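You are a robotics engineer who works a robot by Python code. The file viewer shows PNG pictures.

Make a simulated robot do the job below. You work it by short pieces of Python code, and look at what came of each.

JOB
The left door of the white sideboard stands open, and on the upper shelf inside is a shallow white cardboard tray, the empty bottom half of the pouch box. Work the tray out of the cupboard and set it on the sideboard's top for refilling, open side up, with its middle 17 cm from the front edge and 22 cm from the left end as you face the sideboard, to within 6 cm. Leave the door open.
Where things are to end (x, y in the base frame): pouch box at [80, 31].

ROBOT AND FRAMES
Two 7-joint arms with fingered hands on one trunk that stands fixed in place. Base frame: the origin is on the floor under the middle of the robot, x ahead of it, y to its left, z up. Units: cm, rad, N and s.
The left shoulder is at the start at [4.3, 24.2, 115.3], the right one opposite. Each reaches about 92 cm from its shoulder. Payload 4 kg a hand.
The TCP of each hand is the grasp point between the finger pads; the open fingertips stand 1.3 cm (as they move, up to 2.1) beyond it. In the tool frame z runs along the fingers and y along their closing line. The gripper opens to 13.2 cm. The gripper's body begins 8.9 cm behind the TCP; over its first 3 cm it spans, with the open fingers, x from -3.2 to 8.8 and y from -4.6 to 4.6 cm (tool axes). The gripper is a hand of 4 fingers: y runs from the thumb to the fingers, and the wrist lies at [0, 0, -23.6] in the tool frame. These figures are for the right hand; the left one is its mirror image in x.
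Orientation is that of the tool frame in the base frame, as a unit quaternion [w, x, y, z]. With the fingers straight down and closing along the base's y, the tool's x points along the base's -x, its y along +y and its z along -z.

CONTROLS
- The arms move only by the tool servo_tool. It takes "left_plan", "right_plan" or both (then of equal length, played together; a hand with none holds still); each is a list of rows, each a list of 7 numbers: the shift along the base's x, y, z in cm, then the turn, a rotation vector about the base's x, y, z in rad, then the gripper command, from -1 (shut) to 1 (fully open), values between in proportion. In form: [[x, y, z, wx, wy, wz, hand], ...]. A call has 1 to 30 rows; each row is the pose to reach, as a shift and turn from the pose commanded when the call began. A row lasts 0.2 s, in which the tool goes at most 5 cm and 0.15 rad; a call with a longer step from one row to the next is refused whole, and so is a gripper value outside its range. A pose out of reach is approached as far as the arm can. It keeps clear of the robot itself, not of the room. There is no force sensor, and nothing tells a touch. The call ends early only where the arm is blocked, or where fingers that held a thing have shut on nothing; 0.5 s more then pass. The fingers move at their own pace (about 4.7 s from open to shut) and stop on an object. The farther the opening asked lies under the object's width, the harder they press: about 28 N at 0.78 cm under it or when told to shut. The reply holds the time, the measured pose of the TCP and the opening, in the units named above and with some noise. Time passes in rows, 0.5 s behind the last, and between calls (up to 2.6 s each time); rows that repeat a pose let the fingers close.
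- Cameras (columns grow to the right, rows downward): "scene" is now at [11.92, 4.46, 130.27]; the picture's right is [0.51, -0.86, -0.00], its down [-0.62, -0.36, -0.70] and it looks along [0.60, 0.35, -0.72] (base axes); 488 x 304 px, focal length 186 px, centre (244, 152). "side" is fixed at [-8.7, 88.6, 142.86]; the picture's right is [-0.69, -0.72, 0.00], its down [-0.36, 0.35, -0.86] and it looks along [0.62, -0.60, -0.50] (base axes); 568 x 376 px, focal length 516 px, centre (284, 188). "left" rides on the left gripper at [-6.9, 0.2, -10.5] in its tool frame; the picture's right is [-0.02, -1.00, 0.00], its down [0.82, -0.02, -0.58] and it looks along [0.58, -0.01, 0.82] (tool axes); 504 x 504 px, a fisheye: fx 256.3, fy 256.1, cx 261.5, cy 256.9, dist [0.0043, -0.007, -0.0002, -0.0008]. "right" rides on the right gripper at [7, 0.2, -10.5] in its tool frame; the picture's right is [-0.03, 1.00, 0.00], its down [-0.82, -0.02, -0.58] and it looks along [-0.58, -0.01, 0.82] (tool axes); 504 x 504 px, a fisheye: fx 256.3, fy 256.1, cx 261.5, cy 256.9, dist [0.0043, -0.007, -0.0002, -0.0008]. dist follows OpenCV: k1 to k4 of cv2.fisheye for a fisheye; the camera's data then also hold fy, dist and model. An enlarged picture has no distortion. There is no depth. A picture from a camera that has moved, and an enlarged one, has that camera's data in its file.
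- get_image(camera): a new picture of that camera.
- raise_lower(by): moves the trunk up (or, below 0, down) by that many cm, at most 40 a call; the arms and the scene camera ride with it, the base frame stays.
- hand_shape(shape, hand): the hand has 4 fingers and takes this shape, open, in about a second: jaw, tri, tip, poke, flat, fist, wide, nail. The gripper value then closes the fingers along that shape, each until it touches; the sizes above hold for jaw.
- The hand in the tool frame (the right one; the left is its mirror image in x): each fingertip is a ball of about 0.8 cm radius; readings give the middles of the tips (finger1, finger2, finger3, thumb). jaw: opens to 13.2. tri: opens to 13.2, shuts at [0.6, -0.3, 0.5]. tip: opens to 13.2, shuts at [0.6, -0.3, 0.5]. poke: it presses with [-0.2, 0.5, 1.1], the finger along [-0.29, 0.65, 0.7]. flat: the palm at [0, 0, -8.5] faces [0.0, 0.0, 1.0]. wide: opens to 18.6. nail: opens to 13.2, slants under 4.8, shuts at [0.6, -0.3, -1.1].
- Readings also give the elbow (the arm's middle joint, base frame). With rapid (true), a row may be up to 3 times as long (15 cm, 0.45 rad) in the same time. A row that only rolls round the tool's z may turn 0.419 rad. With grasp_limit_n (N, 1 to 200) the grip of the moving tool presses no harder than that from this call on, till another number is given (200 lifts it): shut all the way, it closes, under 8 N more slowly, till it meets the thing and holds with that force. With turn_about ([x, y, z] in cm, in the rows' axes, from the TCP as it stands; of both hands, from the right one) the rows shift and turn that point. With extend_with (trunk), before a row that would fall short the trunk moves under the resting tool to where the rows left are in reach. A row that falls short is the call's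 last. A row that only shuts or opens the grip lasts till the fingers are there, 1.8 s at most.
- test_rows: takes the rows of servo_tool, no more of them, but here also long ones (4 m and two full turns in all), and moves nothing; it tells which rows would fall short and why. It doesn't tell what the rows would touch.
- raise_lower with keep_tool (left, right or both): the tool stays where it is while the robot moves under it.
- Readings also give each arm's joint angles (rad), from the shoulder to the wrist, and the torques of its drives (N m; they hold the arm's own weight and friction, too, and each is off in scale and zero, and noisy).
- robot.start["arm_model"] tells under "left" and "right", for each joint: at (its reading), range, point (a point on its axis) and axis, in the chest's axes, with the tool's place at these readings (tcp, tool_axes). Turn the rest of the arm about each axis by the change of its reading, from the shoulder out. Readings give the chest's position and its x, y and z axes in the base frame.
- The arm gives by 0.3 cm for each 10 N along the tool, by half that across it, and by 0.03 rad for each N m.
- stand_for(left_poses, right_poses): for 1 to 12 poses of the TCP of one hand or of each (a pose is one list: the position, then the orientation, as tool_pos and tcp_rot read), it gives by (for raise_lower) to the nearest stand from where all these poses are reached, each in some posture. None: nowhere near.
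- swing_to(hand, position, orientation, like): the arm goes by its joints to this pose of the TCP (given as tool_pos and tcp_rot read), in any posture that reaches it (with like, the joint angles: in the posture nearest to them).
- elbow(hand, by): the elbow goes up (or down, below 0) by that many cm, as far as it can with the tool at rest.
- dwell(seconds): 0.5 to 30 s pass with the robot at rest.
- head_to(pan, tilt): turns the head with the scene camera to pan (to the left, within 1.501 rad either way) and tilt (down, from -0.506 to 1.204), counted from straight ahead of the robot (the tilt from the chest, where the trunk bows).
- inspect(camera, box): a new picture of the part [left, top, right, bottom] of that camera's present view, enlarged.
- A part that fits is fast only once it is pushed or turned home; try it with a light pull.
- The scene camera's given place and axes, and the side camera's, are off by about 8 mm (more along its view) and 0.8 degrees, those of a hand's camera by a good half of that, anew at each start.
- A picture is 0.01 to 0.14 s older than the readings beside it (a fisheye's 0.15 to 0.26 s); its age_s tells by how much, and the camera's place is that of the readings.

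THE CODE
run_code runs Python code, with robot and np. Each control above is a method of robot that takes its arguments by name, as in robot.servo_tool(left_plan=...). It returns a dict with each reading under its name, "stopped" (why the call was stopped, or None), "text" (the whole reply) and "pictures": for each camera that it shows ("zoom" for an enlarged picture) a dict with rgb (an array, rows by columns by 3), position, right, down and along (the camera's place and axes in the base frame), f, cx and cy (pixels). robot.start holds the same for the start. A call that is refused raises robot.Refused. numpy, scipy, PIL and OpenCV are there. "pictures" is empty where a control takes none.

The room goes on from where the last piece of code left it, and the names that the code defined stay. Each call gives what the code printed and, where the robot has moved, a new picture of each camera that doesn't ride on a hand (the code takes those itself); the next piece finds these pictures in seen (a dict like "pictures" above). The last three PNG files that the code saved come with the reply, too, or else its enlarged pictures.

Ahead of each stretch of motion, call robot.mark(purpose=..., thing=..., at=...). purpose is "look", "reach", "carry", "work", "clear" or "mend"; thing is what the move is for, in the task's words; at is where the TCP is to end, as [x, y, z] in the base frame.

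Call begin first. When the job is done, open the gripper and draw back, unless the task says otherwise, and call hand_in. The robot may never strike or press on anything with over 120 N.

Request:
begin()

```text
The code runs in /workdir/runs/start0.
t: 0.0
left_tool_pos: [48.35, 43.69, 107.65]
left_tcp_rot: [-0.001, -0.001, 1.0, 0.001]
left_gripper_width: 13.15
left_shape: jaw
left_fingertips: [[-1.77, 7.47, 0.45], [1.82, 7.41, 0.56], [1.84, -7.41, 0.55], [-1.79, -7.43, 0.53]]
left_joint angles: [1.707, 1.154, -1.173, 1.646, -1.513, 2.011, -1.059]
left_joint torques: [15.1, -0.24, 6.96, -0.38, -0.01, -0.25, 0.12]
left_elbow: [21.07, 55.18, 117.06]
right_tool_pos: [55.01, -2.22, 104.68]
right_tcp_rot: [0.0, 0.0, 1.0, -0.001]
right_gripper_width: 13.19
right_shape: jaw
right_fingertips: [[1.78, 7.38, 0.56], [-1.81, 7.41, 0.47], [-1.81, -7.42, 0.46], [1.84, -7.4, 0.49]]
right_joint angles: [1.611, 0.178, -1.101, 1.36, 1.417, -2.011, -0.435]
right_joint torques: [20.33, -1.7, 6.14, 1.59, 0.02, 0.09, 0.03]
right_elbow: [39.35, -27.83, 115.07]
trunk travel left (down, up): [-38.0, 37.5]
chest position: [2.48, -0.06, 115.38]
chest axes: [[0.9961, 0.0, -0.0885], [0.0, 1.0, -0.0001], [0.0885, 0.0001, 0.9961]]
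head pan, tilt: [0.531, 0.796]
at 0 s; pictures: scene, side
```

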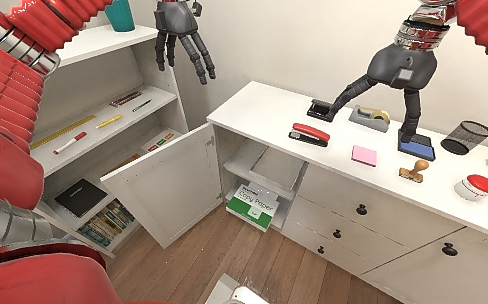

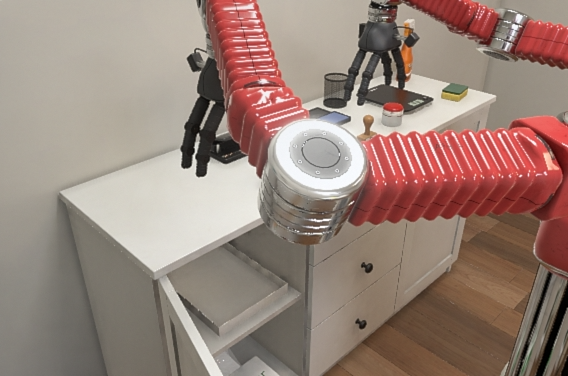

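```python
import json
from PIL import Image
s=robot.start
print(s.keys())
for k,v in s['pictures'].items():
    print(k,{a:b for a,b in v.items() if a!='rgb'})
print(s['arm_model'])
z1=robot.inspect(camera='scene',box=[190,110,330,240])
z2=robot.inspect(camera='side',box=[140,220,330,376])
print(z1['text'])
print({a:b for a,b in z1['pictures']['zoom'].items() if a!='rgb'}, z1['pictures']['zoom']['rgb'].shape)
print({a:b for a,b in z2['pictures']['zoom'].items() if a!='rgb'}, z2['pictures']['zoom']['rgb'].shape)
```

```text
dict_keys(['stopped', 'text', 't', 'left_tool_pos', 'left_tcp_rot', 'left_gripper_width', 'left_shape', 'left_fingertips', 'left_joint angles', 'left_joint torques', 'left_elbow', 'right_tool_pos', 'right_tcp_rot', 'right_gripper_width', 'right_shape', 'right_fingertips', 'right_joint angles', 'right_joint torques', 'right_elbow', 'trunk travel left (down, up)', 'chest position', 'chest axes', 'head pan, tilt', 'pictures', 'arm_model'])
scene {'position': array([ 11.92,   4.46, 130.27]), 'right': array([ 5.057e-01, -8.627e-01, -4.000e-04]), 'down': array([-0.6175, -0.3616, -0.6985]), 'along': array([ 0.6024,  0.3535, -0.7156]), 'f': 186.0, 'cx': 244.0, 'cy': 152.0, 'age_s': 0.032}
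right {'position': array([ 47.94,  -1.85, 115.22]), 'right': array([2.450e-02, 9.997e-01, 2.000e-04]), 'down': array([ 0.8169, -0.0201,  0.5764]), 'along': array([ 0.5762, -0.014 , -0.8172]), 'f': 256.3, 'cx': 261.5, 'cy': 256.9, 'fy': 256.1, 'dist': array([ 0.0043, -0.007 , -0.0002, -0.0008]), 'model': 'fisheye', 'age_s': 0.244}
left {'position': array([ 55.38,  43.91, 118.05]), 'right': array([ 2.570e-02, -9.997e-01, -2.000e-04]), 'down': array([-0.8159, -0.021 ,  0.5778]), 'along': array([-0.5776, -0.0146, -0.8162]), 'f': 256.3, 'cx': 261.5, 'cy': 256.9, 'fy': 256.1, 'dist': array([ 0.0043, -0.007 , -0.0002, -0.0008]), 'model': 'fisheye', 'age_s': 0.245}
side {'position': array([ -8.7 ,  88.6 , 142.86]), 'right': array([-0.6937, -0.7202,  0.    ]), 'down': array([-0.3627,  0.3494, -0.8639]), 'along': array([ 0.6222, -0.5993, -0.5036]), 'f': 516.5, 'cx': 284.0, 'cy': 188.0, 'age_s': 0.036}
{'left': {'at': [1.70728, 1.15279, -1.17199, 1.64602, -1.51337, 2.01097, -1.05959], 'range': [[-1.15192, 2.96706], [-0.40143, 2.56563], [-2.56563, 2.56563], [0.03491, 2.51327], [-2.86234, 2.86234], [-2.00713, 2.00713], [-3.00197, 3.00197]], 'point': [[1.87, 17.04, 0.14], [1.87, 24.23, 0.14], [6.14, 33.93, 0.73], [18.5, 55.39, 3.65], [27.74, 53.5, 9.11], [44.35, 43.7, 20.08], [44.84, 43.7, 14.6]], 'axis': [[0.0, -1.0, -0.0001], [-0.137, -0.0001, 0.9906], [-0.4021, -0.9139, -0.0557], [0.4777, -0.1575, -0.8643], [-0.7486, 0.4417, -0.4944], [0.4863, 0.8727, 0.0433], [-0.0886, -0.0001, 0.9961]], 'slides': [False, False, False, False, False, False, False], 'tcp': [46.45, 43.7, -3.46], 'tool_axes': [[-0.9961, -0.001, -0.0886], [-0.001, 1.0, 0.0], [0.0886, 0.0001, -0.9961]]}, 'right': {'at': [1.61129, 0.17733, -1.1006, 1.35926, 1.41686, -2.01062, -0.43494], 'range': [[-1.15192, 2.96706], [-0.40143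, 2.56563], [-2.56563, 2.56563], [0.03491, 2.51327], [-2.86234, 2.86234], [-2.00713, 2.00713], [-3.00197, 3.00197]], 'point': [[1.87, -17.05, 0.14], [1.87, -24.25, 0.14], [12.31, -26.12, 0.57], [37.08, -27.78, 3.0], [43.52, -20.3, 7.61], [51.11, -2.09, 17.76], [51.59, -2.09, 12.28]], 'axis': [[0.0, -1.0, -0.0001], [0.0415, 0.0001, -0.9991], [0.9835, -0.1764, 0.0408], [-0.1168, -0.4461, 0.8873], [0.3418, 0.8208, 0.4576], [0.9035, -0.421, 0.0802], [0.0883, -0.0002, -0.9961]], 'slides': [False, False, False, False, False, False, False], 'tcp': [53.2, -2.09, -5.78], 'tool_axes': [[-0.9961, -0.0004, -0.0883], [-0.0004, 1.0, -0.0002], [0.0883, -0.0002, -0.9961]]}}
2.34 times; it has an f, cx and cy of its own
{'position': array([ 11.92,   4.46, 130.27]), 'right': array([ 5.057e-01, -8.627e-01, -4.000e-04]), 'down': array([-0.6175, -0.3616, -0.6985]), 'along': array([ 0.6024,  0.3535, -0.7156]), 'f': 435.0, 'cx': 206.6, 'cy': 98.2, 'age_s': 0.032} (304, 488, 3)
{'position': array([ -8.7 ,  88.6 , 142.86]), 'right': array([-0.6937, -0.7202,  0.    ]), 'down': array([-0.3627,  0.3494, -0.8639]), 'along': array([ 0.6222, -0.5993, -0.5036]), 'f': 1245.0, 'cx': 402.1, 'cy': -77.1, 'age_s': 0.036} (376, 568, 3)
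at 0 s; pictures: 002_zoom.png, 003_zoom.png
```

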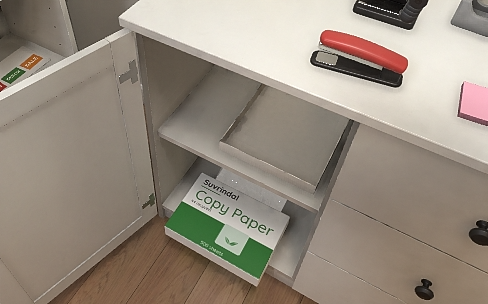

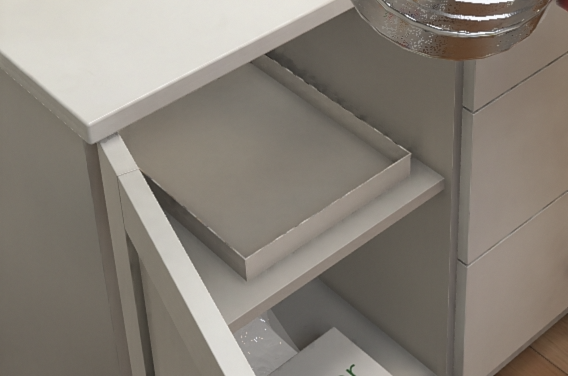

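```python
import cv2
from scipy.spatial.transform import Rotation as Rot
def ray(c,u,v):
    if c.get('model')=='fisheye':
        K=np.array([[c['f'],0,c['cx']],[0,c['fy'],c['cy']],[0,0,1.]])
        p=cv2.fisheye.undistortPoints(np.array([[[u,v]]],float),K,np.array(c['dist'],float))[0,0]
        x,y=p
    else:
        x=(u-c['cx'])/c['f']; y=(v-c['cy'])/c['f']
    d=np.array(c['right'])*x+np.array(c['down'])*y+np.array(c['along'])
    return np.array(c['position'],float), d/np.linalg.norm(d)
def proj(c,P):
    P=np.atleast_2d(np.array(P,float))-np.array(c['position'])
    X=np.stack([P@c['right'],P@c['down'],P@c['along']],1)
    if c.get('model')=='fisheye':
        r=np.hypot(X[:,0],X[:,1]); th=np.arctan2(r,X[:,2]); k=c['dist']
        td=th*(1+k[0]*th**2+k[1]*th**4+k[2]*th**6+k[3]*th**8)
        return np.stack([c['cx']+c['f']*td*X[:,0]/r,c['cy']+c['fy']*td*X[:,1]/r],1)
    return np.stack([c['cx']+c['f']*X[:,0]/X[:,2],c['cy']+c['f']*X[:,1]/X[:,2]],1)
def tri(*obs):
    A=np.zeros((3,3));b=np.zeros(3);rs=[]
    for c,u,v in obs:
        o,d=ray(c,u,v);M=np.eye(3)-np.outer(d,d);A+=M;b+=M@o;rs.append((o,M))
    P=np.linalg.solve(A,b)
    return P.round(2),[round(float(np.linalg.norm(M@(P-o))),2) for o,M in rs]
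def onplane(c,u,v,val,ax=2):
    o,d=ray(c,u,v);return (o+d*(val-o[ax])/d[ax]).round(2)
def save(c,name,k=2):
    im=Image.fromarray(np.asarray(c['rgb']).astype(np.uint8));im=im.resize((im.width*k,im.height*k),Image.BICUBIC);im.save(name)
def zoom(cam,box):
    return robot.inspect(camera=cam,box=box)['pictures']['zoom']
A1=zoom('scene',[200,112,320,210]);save(A1,'a1.png')
A2=zoom('side',[140,235,320,365]);save(A2,'a2.png')
save(s['pictures']['right'],'a3.png')
```

```text
at 0 s; pictures: a1.png, a2.png, a3.png
```

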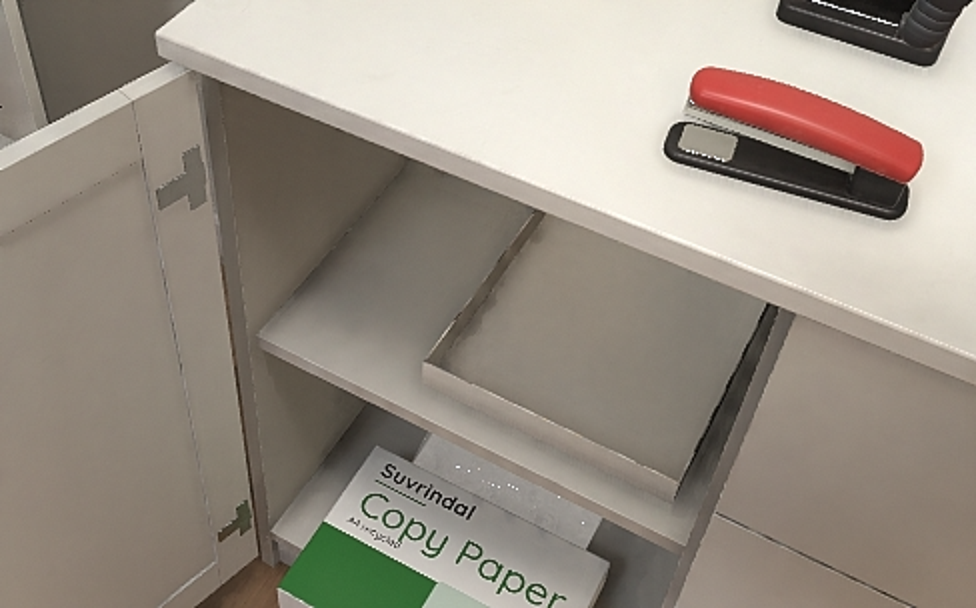

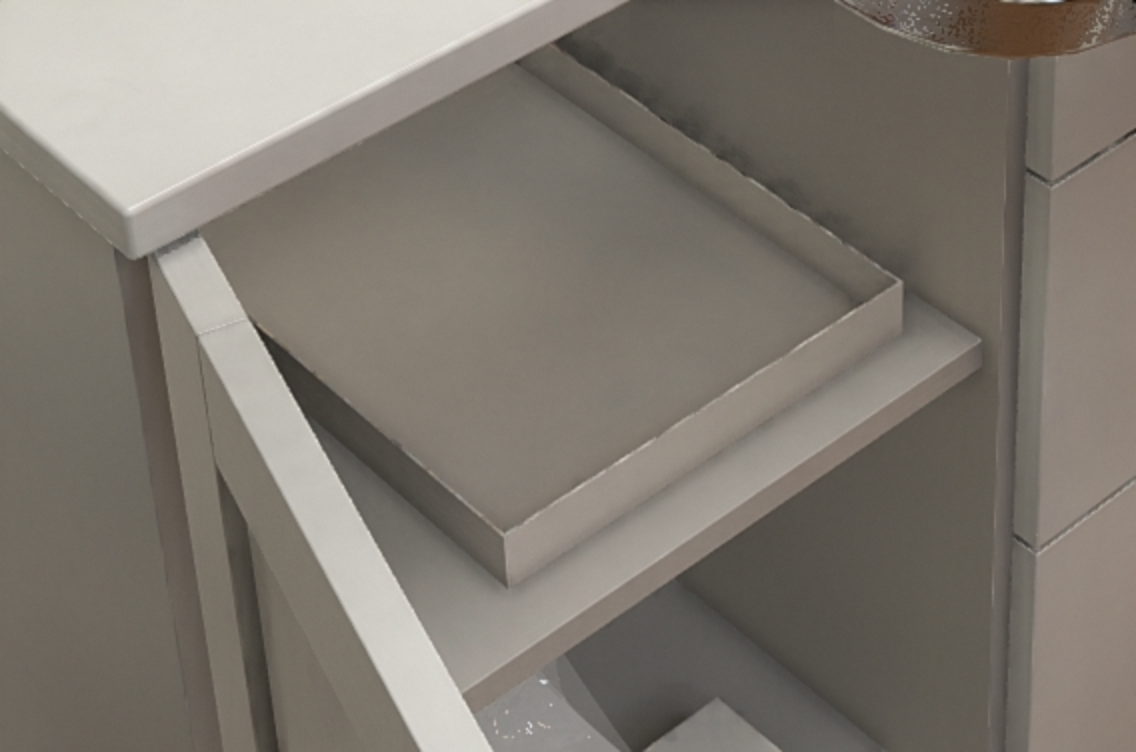

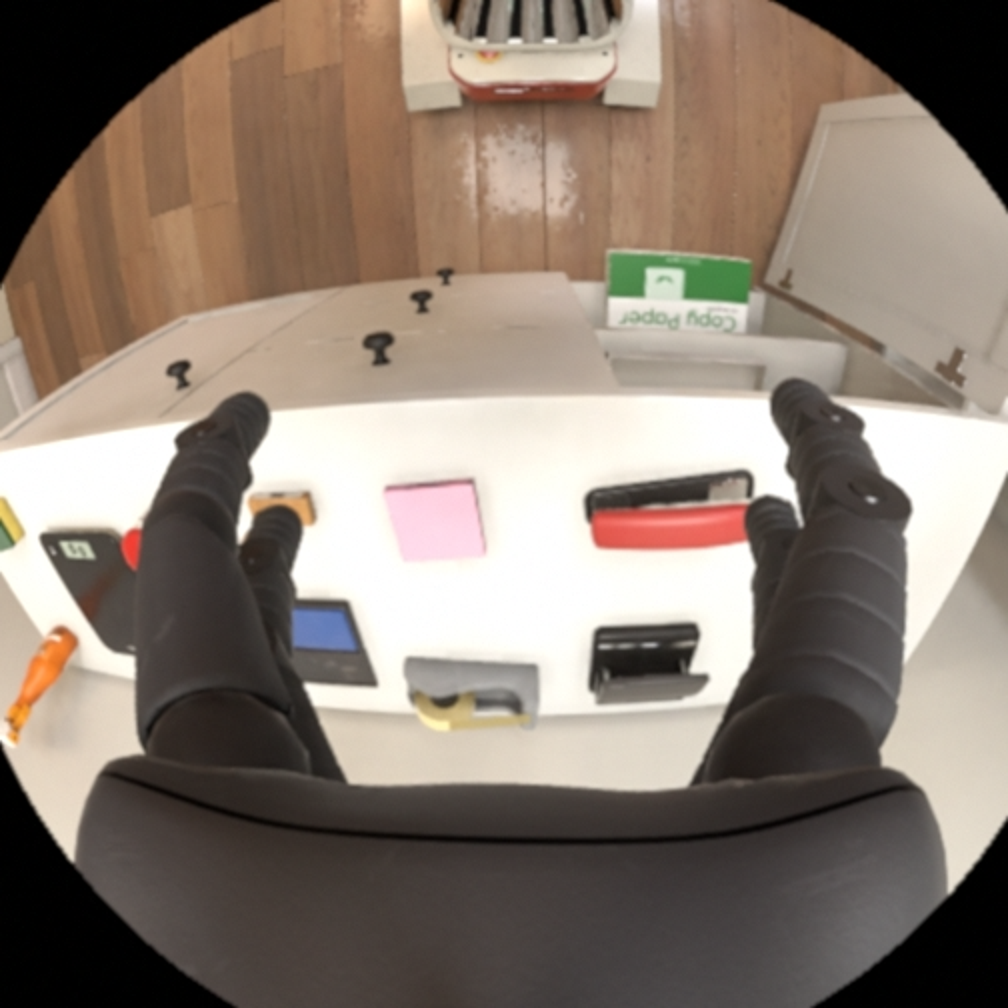

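```python
def T(a,b): return tri((A1,a[0]/2,a[1]/2),(A2,b[0]/2,b[1]/2))
print('top FL corner',T((158,33),(129,212)))
print('top FL corner low',T((159,54),(133,259)))
print('tray FL top',T((423,362),(505,532)))
print('tray FL bot',T((423,381),(508,587)))
print('tray FR top',T((677,484),(902,281)))
print('tray FR bot',T((672,500),(902,331)))
print('door top joint',T((121,90),(198,335)),T((132,100),(247,320)))
save(s['pictures']['left'],'a1.png')
save(s['pictures']['scene'],'a2.png',3)
save(s['pictures']['side'],'a3.png',2)
```

```text
top FL corner (array([62.79, 53.76, 81.23]), [0.54, 0.54])
top FL corner low (array([62.7 , 53.93, 79.4 ]), [0.52, 0.52])
tray FL top (array([70.24, 35.11, 47.97]), [0.05, 0.05])
tray FL bot (array([70.41, 35.17, 44.73]), [0.18, 0.18])
tray FR top (array([70.52, 10.7 , 47.07]), [0.16, 0.16])
tray FR bot (array([70.69, 10.7 , 43.99]), [0.04, 0.04])
door top joint (array([58.57, 54.17, 78.87]), [0.45, 0.45]) (array([58.01, 52.69, 78.94]), [0.44, 0.44])
at 0 s; pictures: a1.png, a2.png, a3.png
```

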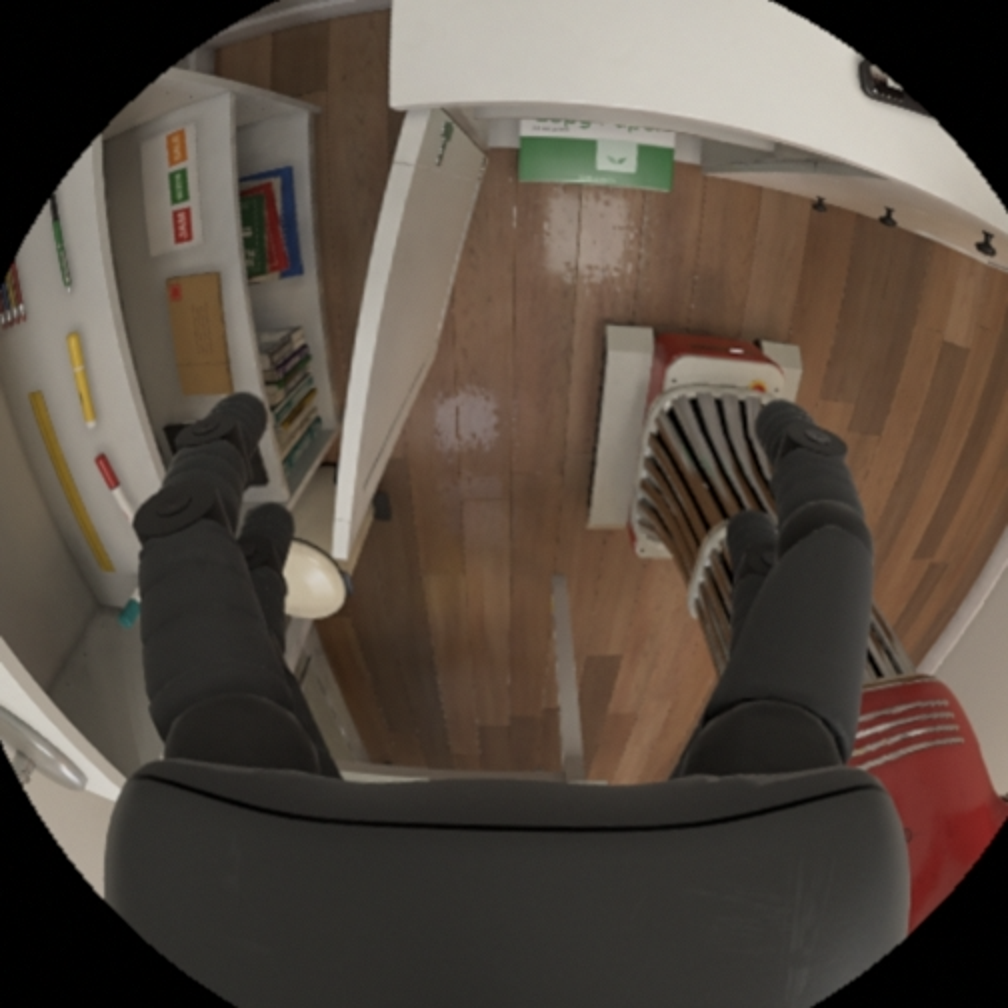

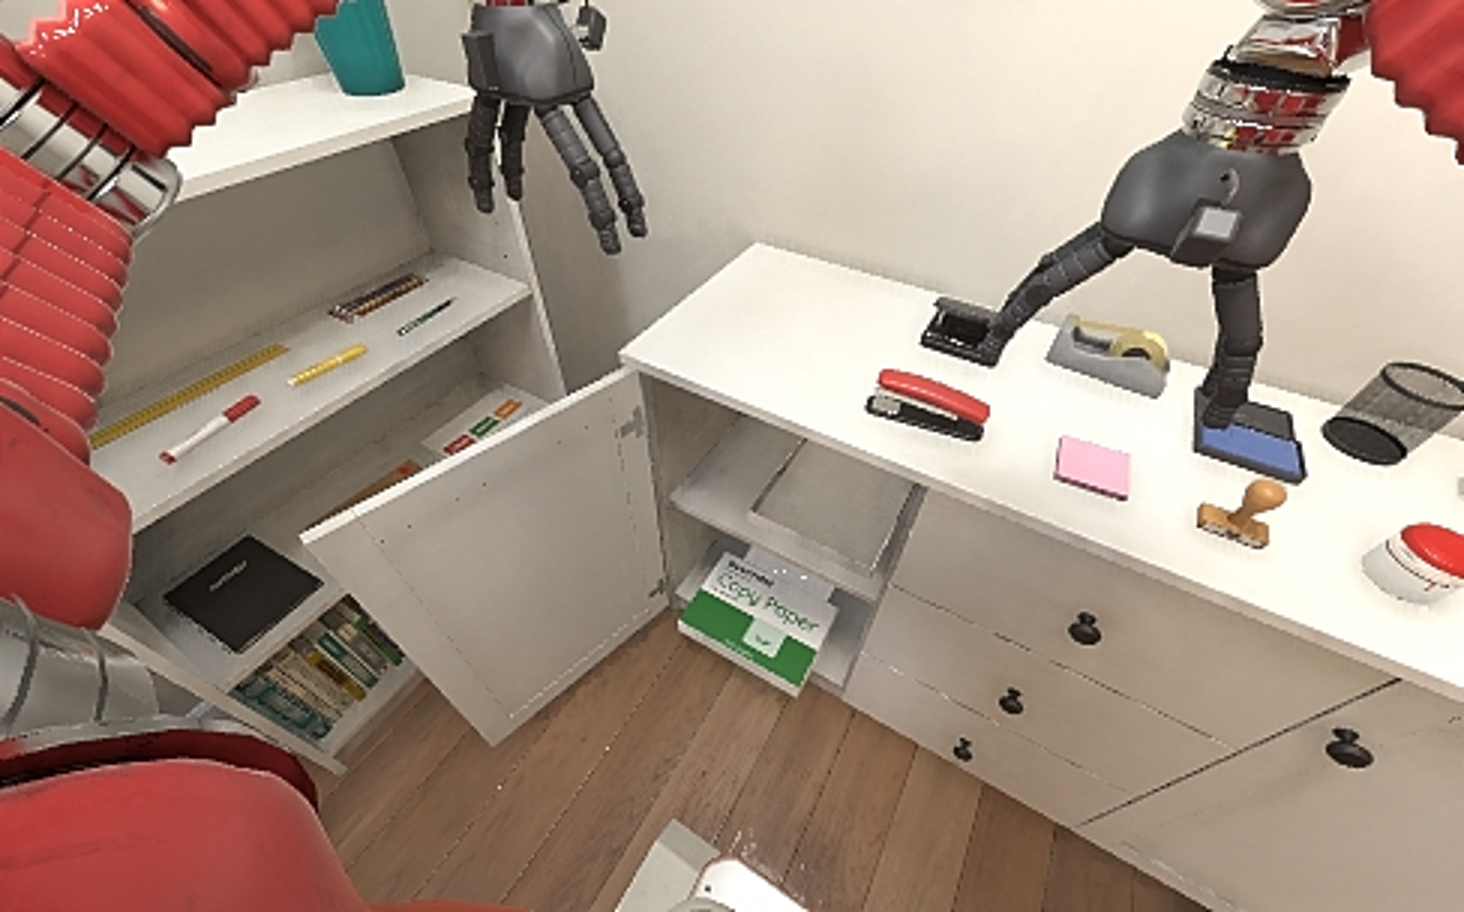

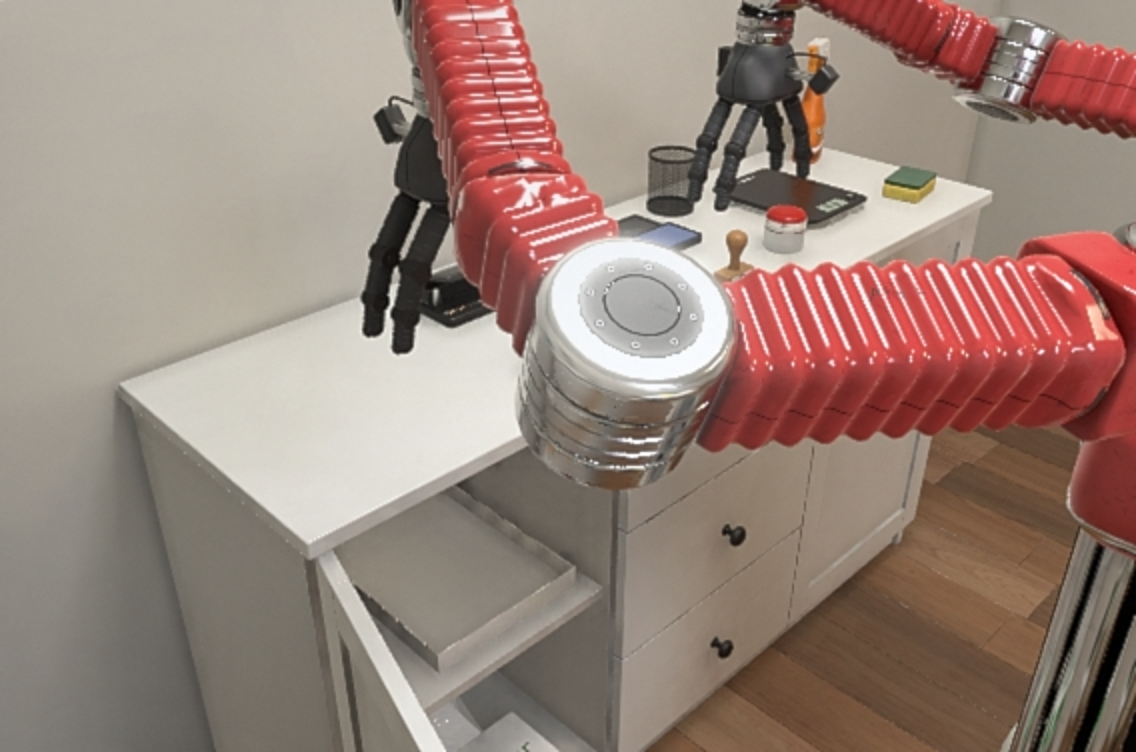

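```python
B1=zoom('scene',[200,70,345,160]);save(B1,'a1.png')
B2=zoom('right',[280,110,440,270]);save(B2,'a2.png')
B3=zoom('right',[270,220,420,370]);save(B3,'a3.png')
```

```text
at 0 s; pictures: a1.png, a2.png, a3.png
```

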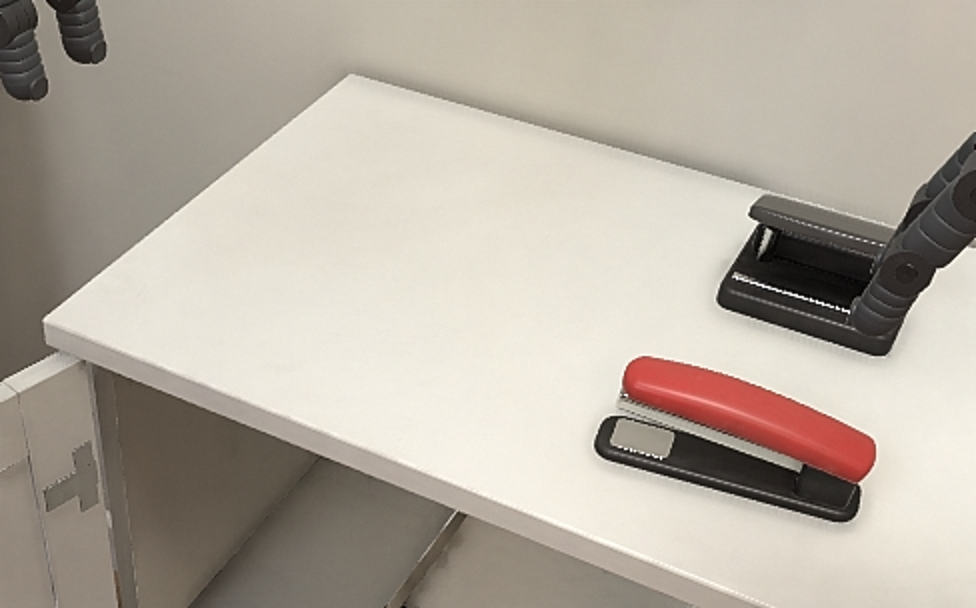

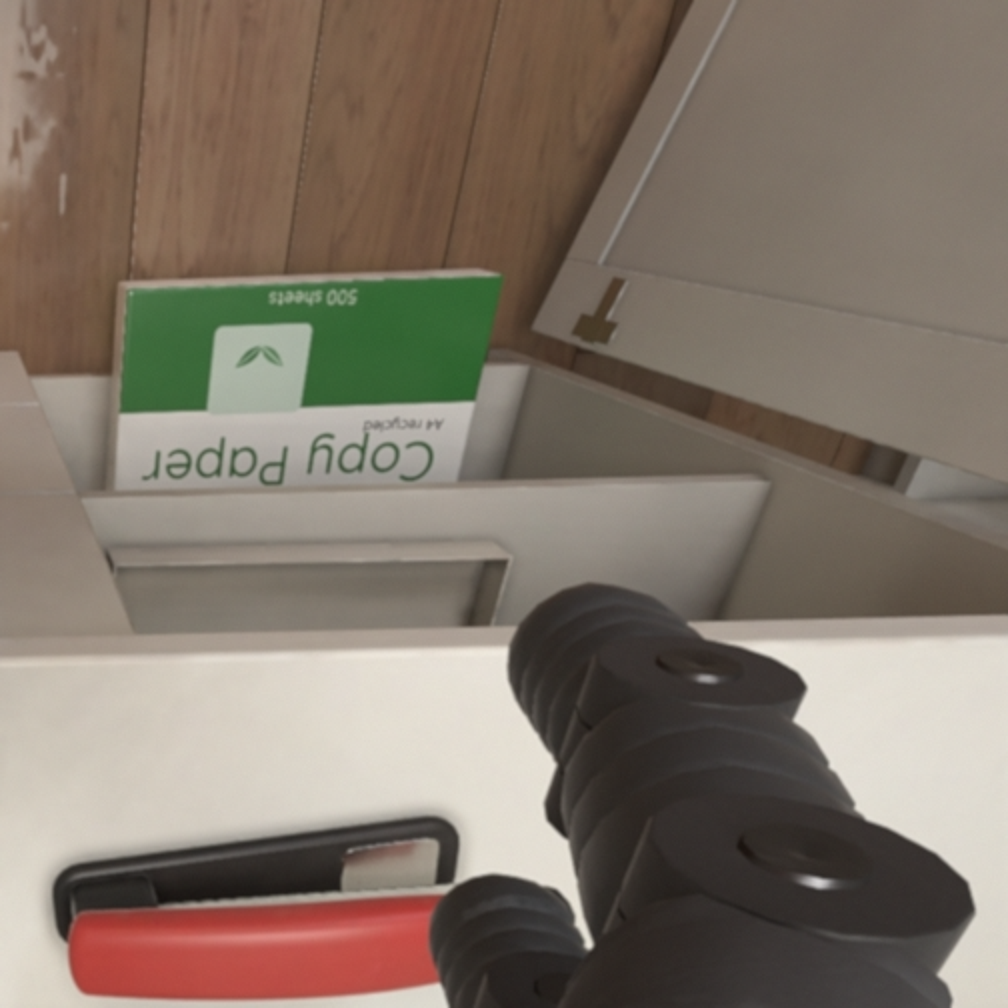

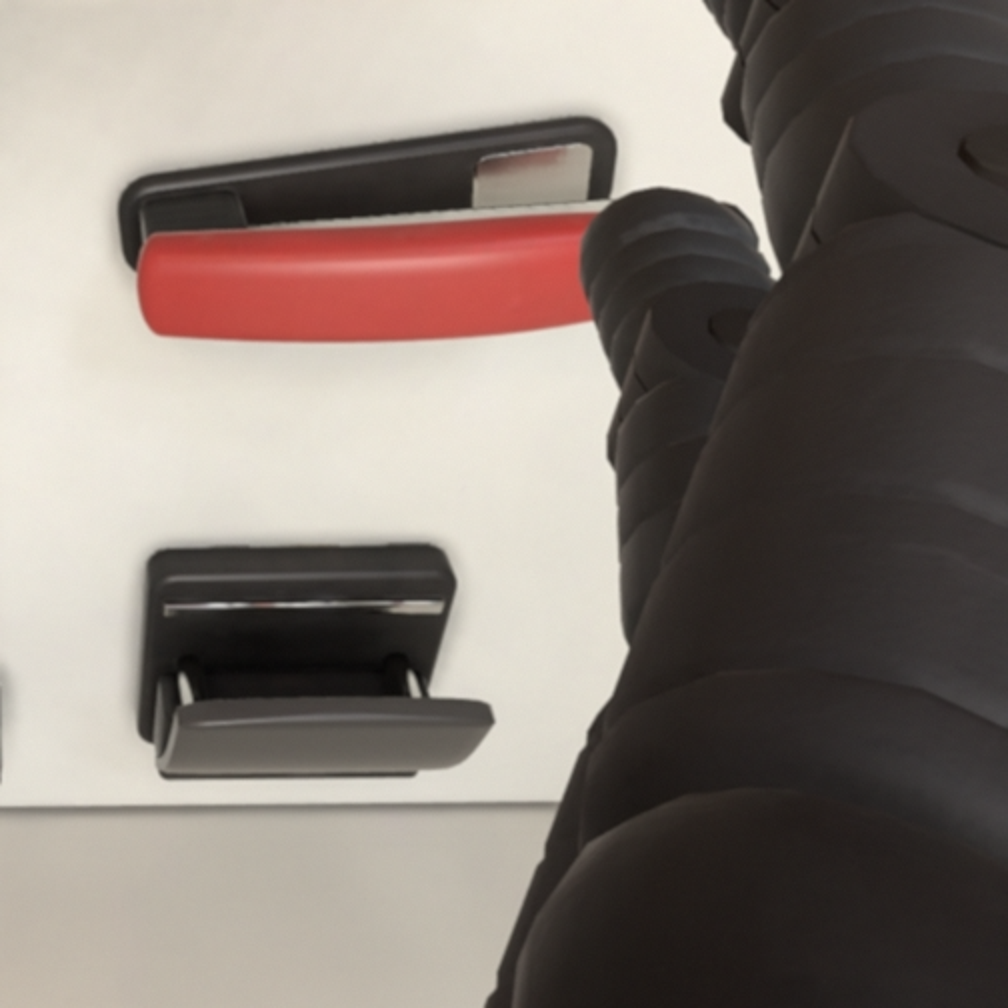

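```python
from scipy.optimize import least_squares
P0=s['pictures']
names=dict(xf=63,yl=53.5,zt=81,xb=105,yr=-83,tx=70.3,tyl=35,tyr=10.7,tx2=70.3,zs=44.3,th=3.2,sx=66,syl=50,syr=8,dx=19,dy=60,dz=79,zu=79.4,dzb=8)
keys=list(names)
def pts(g):
    return dict(FL=[g['xf'],g['yl'],g['zt']],FLu=[g['xf'],g['yl'],g['zu']],BL=[g['xb'],g['yl'],g['zt']],FR=[g['xf'],g['yr'],g['zt']],
      tFLt=[g['tx'],g['tyl'],g['zs']+g['th']],tFLb=[g['tx'],g['tyl'],g['zs']],tFRt=[g['tx2'],g['tyr'],g['zs']+g['th']],tFRb=[g['tx2'],g['tyr'],g['zs']],
      sL=[g['sx'],g['syl'],g['zs']],sR=[g['sx'],g['syr'],g['zs']],D=[g['dx'],g['dy'],g['dz']],Db=[g['dx'],g['dy'],g['dzb']])
obs=[('scene',A1,2,'FL',157,32),('scene',A1,2,'FLu',159,55),('scene',A1,2,'tFLt',423,362),('scene',A1,2,'tFLb',423,381),('scene',A1,2,'tFRt',677,484),('scene',A1,2,'tFRb',672,500),('scene',A1,2,'sL',258,335),
('scene',B1,2,'FL',43,320),('scene',B1,2,'BL',351,73),('scene',P0['scene'],3,'D',303,543),('scene',P0['scene'],3,'Db',494,746),
('side',A2,2,'FL',129,211),('side',A2,2,'FLu',133,260),('side',A2,2,'tFLt',505,533),('side',A2,2,'tFLb',508,587),('side',A2,2,'tFRt',903,281),('side',A2,2,'tFRb',902,331),('side',A2,2,'sR',982,340),
('side',P0['side'],2,'BL',119,384),('side',P0['side'],2,'FR',993,191),
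('right',B2,2,'tFLt',513,556),('right',B2,2,'tFLb',497,542),('right',B2,2,'sL',771,480),('right',B2,2,'tFRb',111,548),
('left',P0['left'],2,'FL',391,106),('left',P0['left'],2,'D',346,558)]
cams=['scene','side','right','left']
def adj(c,d):
    R=Rot.from_rotvec(d[3:]).as_matrix();o=dict(c);o['position']=np.array(c['position'])+d[:3]
    for k in('right','down','along'):o[k]=R@np.array(c[k])
    return o
def res(x):
    g=dict(zip(keys,x));P=pts(g);D={c:x[len(keys)+6*i:len(keys)+6*i+6] for i,c in enumerate(cams)}
    r=[]
    for cn,c,k,p,u,v in obs:
        r+=list((proj(adj(c,D[cn]),P[p])[0]-np.array([u,v])/k)/0.7)
    for cn in cams:
        f=1 if cn in('scene','side') else .55
        r+=list(D[cn][:3]/(.55*f))+list(D[cn][3:]/(.009*f))
    r+=[(g['xf']-63)/.4,(g['yl']-53)/.4]
    return np.array(r)
sol=least_squares(res,np.r_[list(names.values()),np.zeros(24)])
G=dict(zip(keys,sol.x.round(2)));sd=np.sqrt(np.diag(np.linalg.inv(sol.jac.T@sol.jac)))
for i,k in enumerate(keys):print(k,G[k],sd[i].round(2))
DC={c:sol.x[len(keys)+6*i:len(keys)+6*i+6] for i,c in enumerate(cams)}
for c in DC:print(c,DC[c].round(3))
print(sol.fun[:2*len(obs)].round(1))
b=adj(B1,DC['scene'])
for n,u,v in[('stapler L',594,450),('stapler R',855,520),('punch FL',717,305),('punch FR',888,356)]:print(n,onplane(b,u/2,v/2,G['zt']))
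b=adj(B3,DC['right'])
for n,u,v in[('stapler L',614,125),('punch FL',445,548)]:print(n,onplane(b,u/2,v/2,G['zt']))
print('tray side',onplane(adj(A2,DC['side']),552/2,44/2,G['zs']+G['th']),onplane(adj(A1,DC['scene']),535/2,210/2,G['zs']+G['th']))
```

```text
xf 62.7 0.24
yl 53.02 0.23
zt 80.11 0.41
xb 104.24 0.46
yr -85.89 1.09
tx 70.2 0.33
tyl 34.05 0.24
tyr 9.79 0.29
tx2 70.03 0.34
zs 43.85 0.62
th 3.07 0.08
sx 66.82 0.33
syl 50.08 0.29
syr 7.5 0.31
dx 19.36 0.33
dy 62.71 0.4
dz 77.14 0.47
zu 78.1 0.42
dzb 6.71 1.5
scene [ 0.635  0.161 -1.273 -0.016  0.002  0.006]
side [-0.464  0.447 -0.022 -0.005  0.001 -0.006]
right [ 0.097 -0.027  0.057 -0.001 -0.002  0.   ]
left [ 0.024 -0.171  0.334  0.     0.004 -0.004]
[-0.9  0.3  0.3  0.3  0.5 -1.  -0.4  0.2  0.5 -1.2 -0.9  1.5  0.3  0.3
  0.3 -0.8 -0.2  0.4  1.2  0.7  0.  -0.  -1.3  0.5  1.2 -0.3 -0.3  1.5
  0.5 -0.8 -0.1  0.3  0.2 -0.8 -0.1 -0.2 -0.  -0.9  0.2  0.3  1.6  0.5
 -2.1 -0.3  0.2 -0.2  0.2  0.1  0.6 -0.4 -0.8  0.8]
stapler L [69.46 17.34 80.11]
stapler R [71.57  2.67 80.11]
punch FL [87.65 15.68 80.11]
punch FR [87.98  4.53 80.11]
stapler L [69.16 17.25 80.11]
punch FL [87.52 15.59 80.11]
tray side [97.05  9.79 46.92] [93.   33.94 46.92]
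at 0 s; pictures: none, as the robot has not moved
```

```python
def q2R(q): return Rot.from_quat([q[1],q[2],q[3],q[0]])
def R2q(R):
    x,y,z,w=R.as_quat();return [float(w),float(x),float(y),float(z)]
Rdown=Rot.from_matrix(np.diag([-1.,1,-1]))
def ori(tilt,yaw=-90,head=0): return Rot.from_euler('z',head,degrees=True)*Rot.from_euler('y',-tilt,degrees=True)*Rot.from_euler('z',yaw,degrees=True)*Rdown
print(ori(20).as_matrix().T.round(2))
for yaw in(-90,90):
  for t in(10,20,30):
    r=robot.stand_for(left_poses=[[70.1,21.9,45.2]+R2q(ori(t,yaw)),[58,22,53]+R2q(ori(t,yaw))])
    r2=robot.stand_for(left_poses=[[70.1,21.9,45.2]+R2q(ori(t,yaw)),[28,27,55]+R2q(ori(t,yaw))])
    r3=robot.stand_for(left_poses=[[28,30,86]+R2q(ori(t,yaw)),[64.5,32.5,81.5]+R2q(ori(t,yaw))])
    print(yaw,t,r['text'],'|',r2['text'],'|',r3['text'])
AM=s['arm_model']['left']
def fk(q,cp,ca):
    R=np.eye(3);t=np.zeros(3);J=[]
    for i in range(7):
        p=np.array(AM['point'][i]);a=np.array(AM['axis'][i]);a=a/np.linalg.norm(a)
        J.append(R@p+t)
        Ri=Rot.from_rotvec(a*(q[i]-AM['at'][i])).as_matrix()
        t=t+R@(p-Ri@p);R=R@Ri
    C=np.array(ca).T;cp=np.array(cp)
    return cp+C@(R@np.array(AM['tcp'])+t), C@R@np.array(AM['tool_axes']).T, np.array([cp+C@j for j in J])
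print(fk(s['left_joint angles'],s['chest position'],s['chest axes']))
```

```text
[[-0.    1.   -0.  ]
 [ 0.94  0.    0.34]
 [ 0.34  0.   -0.94]]
-90 10 by: -30.0 | by: None | by: -30.0
-90 20 by: -30.0 | by: None | by: 20.0
-90 30 by: -30.0 | by: None | by: 20.0
90 10 by: -30.0 | by: None | by: -30.0
90 20 by: -30.0 | by: None | by: 20.0
90 30 by: -30.0 | by: None | by: 20.0
(array([ 48.40529851,  43.69029173, 107.77210758]), array([[-1.00005239e+00, -2.67513617e-03, -1.29638856e-03],
       [-2.68798057e-03,  9.99996902e-01,  6.41730472e-05],
       [ 1.29631365e-03,  5.58617236e-05, -1.00005548e+00]]), array([[  4.355097  ,  16.980014  , 115.352255  ],
       [  4.3550968 ,  24.170014  , 115.35153602],
       [  8.64899047,  33.87528152, 115.55859488],
       [ 21.19500976,  55.3503672 , 117.36360541],
       [ 30.89010035,  53.47141475, 121.97242407],
       [ 48.42976612,  43.69112952, 131.40614056],
       [ 48.42519537,  43.69093523, 125.90414855]]))
at 0 s; pictures: scene, side
```

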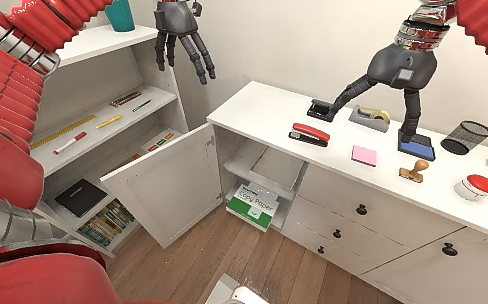

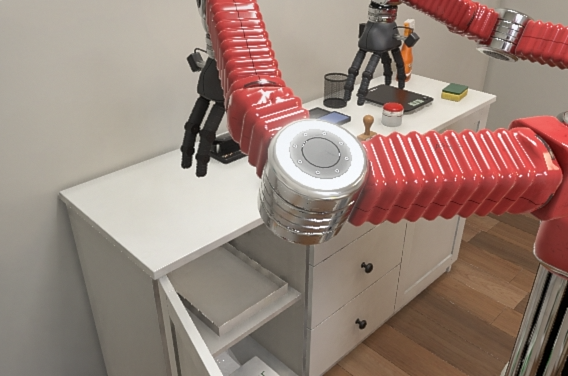

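```python
import time
t0=time.time()
def sf(ps):
    return robot.stand_for(left_poses=[list(map(float,p))+R2q(R) for p,R in ps])['by']
for z in(40,45,48,52,56,60,66,72):
    print(z,[(x,sf([([x,21.9,z],ori(20))])) for x in(28,40,55,62,66,70,74,80,90)],round(time.time()-t0,1))
```

```text
40 [(28, -10.0), (40, -10.0), (55, -20.0), (62, -30.0), (66, -30.0), (70, -30.0), (74, -30.0), (80, -30.0), (90, None)] 0.5
45 [(28, 0.0), (40, -10.0), (55, -20.0), (62, -20.0), (66, -30.0), (70, -30.0), (74, -30.0), (80, -30.0), (90, None)] 1.0
48 [(28, 0.0), (40, 0.0), (55, -10.0), (62, -20.0), (66, -20.0), (70, -30.0), (74, -30.0), (80, -30.0), (90, None)] 1.6
52 [(28, 0.0), (40, 0.0), (55, -10.0), (62, -20.0), (66, -20.0), (70, -30.0), (74, -30.0), (80, -30.0), (90, None)] 2.3
56 [(28, 0.0), (40, 0.0), (55, -10.0), (62, -10.0), (66, -20.0), (70, -20.0), (74, -30.0), (80, -30.0), (90, None)] 2.8
60 [(28, 0.0), (40, 0.0), (55, 0.0), (62, -10.0), (66, -20.0), (70, -20.0), (74, -30.0), (80, -30.0), (90, None)] 3.3
66 [(28, 0.0), (40, 0.0), (55, 0.0), (62, -10.0), (66, -10.0), (70, -20.0), (74, -30.0), (80, -30.0), (90, None)] 3.8
72 [(28, 10.0), (40, 0.0), (55, 0.0), (62, 0.0), (66, -10.0), (70, -20.0), (74, -30.0), (80, -30.0), (90, None)] 4.4
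at 0 s; pictures: scene, side
```

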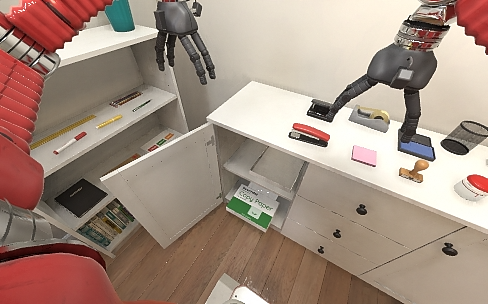

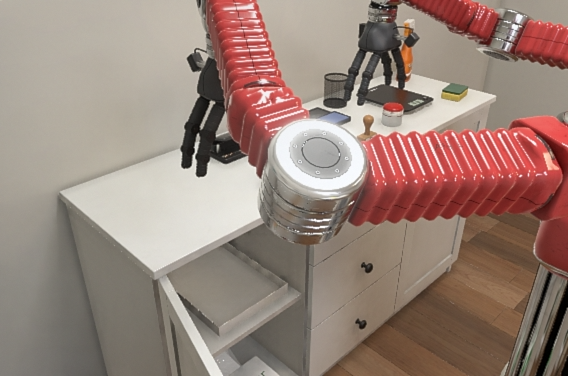

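```python
lo=np.array(AM['range'])[:,0];hi=np.array(AM['range'])[:,1]
def chest(by):
    p=max(0,0.0885-0.0105*by)
    return [28*np.sin(p),-0.06,115.38+by],Rot.from_euler('y',p).as_matrix().T
def ik(p,R,cp,ca,q0,w=0.3):
    def f(q):
        P,M,J=fk(q,cp,ca)
        return np.r_[P-p,30*(Rot.from_matrix(M)*R.inv()).as_rotvec(),w*(q-q0)]
    r=least_squares(f,np.clip(q0,lo+1e-3,hi-1e-3),bounds=(lo,hi))
    return r.x,np.linalg.norm(r.fun[:6])
from scipy.spatial.transform import Slerp
for yaw in(-90,90):
    q=np.array(s['left_joint angles'])
    W=[([48.35,43.69,107.65],Rdown,0),([48.35,43.69,90.65],Rdown,-17),([52,26,60],ori(22,yaw),-17),([70,22,46],ori(22,yaw),-17),([45,24,50],ori(22,yaw),-17),([28,28,52],ori(22,yaw),-17),([28,28,87],ori(22,yaw),18),([64.5,32.5,83],ori(22,yaw),18)]
    for a,b in zip(W,W[1:]):
        sl=Slerp([0,1],Rot.concatenate([a[1],b[1]]))
        for u in np.linspace(0,1,7)[1:]:
            cp,ca=chest(a[2]*(1-u)+b[2]*u)
            q,e=ik(np.array(a[0])*(1-u)+np.array(b[0])*u,sl(u),cp,ca,q)
        print(yaw,b[0],b[2],q.round(2),round(e,2),fk(q,cp,ca)[2][3].round(1))
```

```text
-90 [48.35, 43.69, 90.65] -17 [ 1.91  1.28 -1.18  1.82 -1.43  2.01 -0.99] 0.0 [ 22.1  57.2 100.1]
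-90 [52, 26, 60] -17 [ 1.42  1.06 -1.6   2.16 -2.34  1.22 -1.9 ] 0.0 [27.3 53.6 89.8]
-90 [70, 22, 46] -17 [ 1.33  0.53 -1.61  1.17 -2.21  0.88 -2.24] 0.0 [37.3 39.2 82.3]
-90 [45, 24, 50] -17 [ 1.15  1.01 -1.67  2.16 -2.69  1.17 -1.7 ] 0.0 [25.6 52.5 84.2]
-90 [28, 28, 52] -17 [-0.53  0.27  0.13  2.51 -2.86  1.33 -3.  ] 1.8 [-13.   34.1  72.2]
-90 [28, 28, 87] 18 [-0.24  1.05 -0.59  2.41 -2.86  1.28 -2.1 ] 0.11 [ -0.2  53.9 114.3]
-90 [64.5, 32.5, 83] 18 [ 0.68  0.49 -0.68  1.08 -2.5   1.11 -2.84] 0.0 [ 24.   39.1 110.1]
90 [48.35, 43.69, 90.65] -17 [ 1.91  1.28 -1.18  1.82 -1.43  2.01 -0.99] 0.0 [ 22.1  57.2 100.1]
90 [52, 26, 60] -17 [ 1.27  1.06 -1.42  2.16 -2.35  1.27  1.19] 0.0 [26.3 53.5 87.7]
90 [70, 22, 46] -17 [ 1.25  0.52 -1.46  1.17 -2.28  0.93  0.84] 0.0 [36.2 39.2 80.5]
90 [45, 24, 50] -17 [ 1.02  1.01 -1.51  2.16 -2.69  1.2   1.37] 0.0 [24.  52.5 82.6]
90 [28, 28, 52] -17 [-0.53  0.22  0.15  2.51 -2.86  1.34  0.08] 1.8 [-13.3  32.2  71.8]
90 [28, 28, 87] 18 [-0.24  1.05 -0.59  2.41 -2.86  1.28  1.04] 0.11 [ -0.2  53.9 114.3]
90 [64.5, 32.5, 83] 18 [ 0.68  0.49 -0.68  1.08 -2.5   1.11  0.3 ] 0.0 [ 24.   39.1 110.1]
at 0 s; pictures: none, as the robot has not moved
```

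```python
robot.mark(purpose='reach',thing='pouch box tray',at=[70.1,21.9,46.0])
r=robot.raise_lower(by=-18)
print(r['text'])
```

```text
t: 2.8
left_tool_pos: [48.35, 43.66, 89.64]
left_tcp_rot: [-0.001, -0.001, 1.0, 0.001]
left_gripper_width: 13.15
left_shape: jaw
left_fingertips: [[-1.77, 7.47, 0.45], [1.82, 7.41, 0.56], [1.84, -7.41, 0.55], [-1.79, -7.43, 0.53]]
left_joint angles: [1.902, 1.264, -1.175, 1.806, -1.436, 2.011, -0.993]
left_joint torques: [12.6, -0.39, 7.06, -0.56, -0.11, -0.33, 0.19]
left_elbow: [22.14, 56.93, 99.4]
right_tool_pos: [54.86, -2.04, 86.82]
right_tcp_rot: [0.001, -0.001, 1.0, 0.0]
right_gripper_width: 13.19
right_shape: jaw
right_fingertips: [[1.78, 7.38, 0.56], [-1.81, 7.41, 0.47], [-1.81, -7.42, 0.46], [1.84, -7.4, 0.49]]
right_joint angles: [1.789, 0.234, -1.117, 1.555, 1.511, -2.012, -0.274]
right_joint torques: [19.62, -1.62, 5.88, 1.1, -0.03, 0.13, -0.01]
right_elbow: [43.6, -29.67, 96.83]
trunk travel left (down, up): [-20.0, 55.5]
chest position: [6.98, -0.02, 97.51]
chest axes: [[0.9643, 0.0, -0.2648], [0.0, 1.0, -0.0001], [0.2648, 0.0001, 0.9643]]
head pan, tilt: [0.531, 0.796]
at 3 s; pictures: scene, side
```

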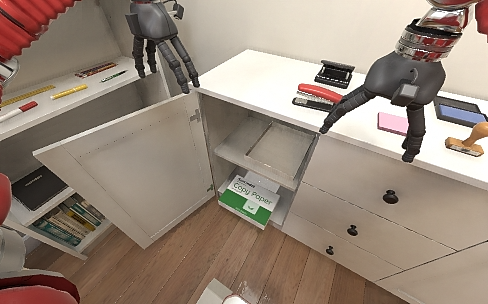

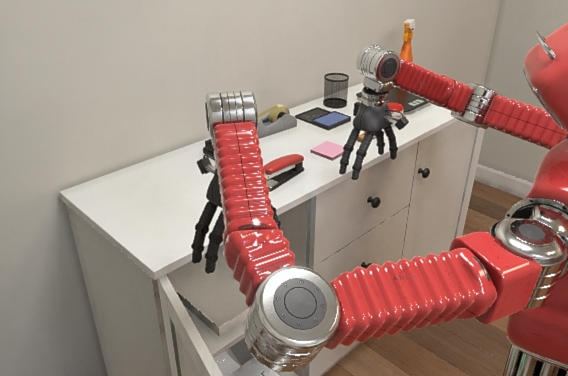

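```python
S1=dict(seen)
C1=zoom('scene',[195,95,320,200]);save(C1,'a1.png')
C2=zoom('side',[180,30,460,200]);save(C2,'a2.png')
C3=robot.get_image(camera='right')['pictures']['right'];save(C3,'a3.png')
print(C2['f'],C2['cx'],C2['cy'])
for p in([54.86,-2.04,110.4],[48.35,43.66,113.2],[22.14,56.93,99.4]):
    print(proj(C2,p)*2,(np.array(p)-C2['position'])@C2['along'])
```

```text
1047.8 211.0 336.1
[[824.85304932 164.89862814]] 110.21444000000001
[[226.70899125 380.4525609 ]] 77.365828
[[ 471.37693273 1205.87729924]] 60.054935
at 3 s; pictures: a1.png, a2.png, a3.png
```

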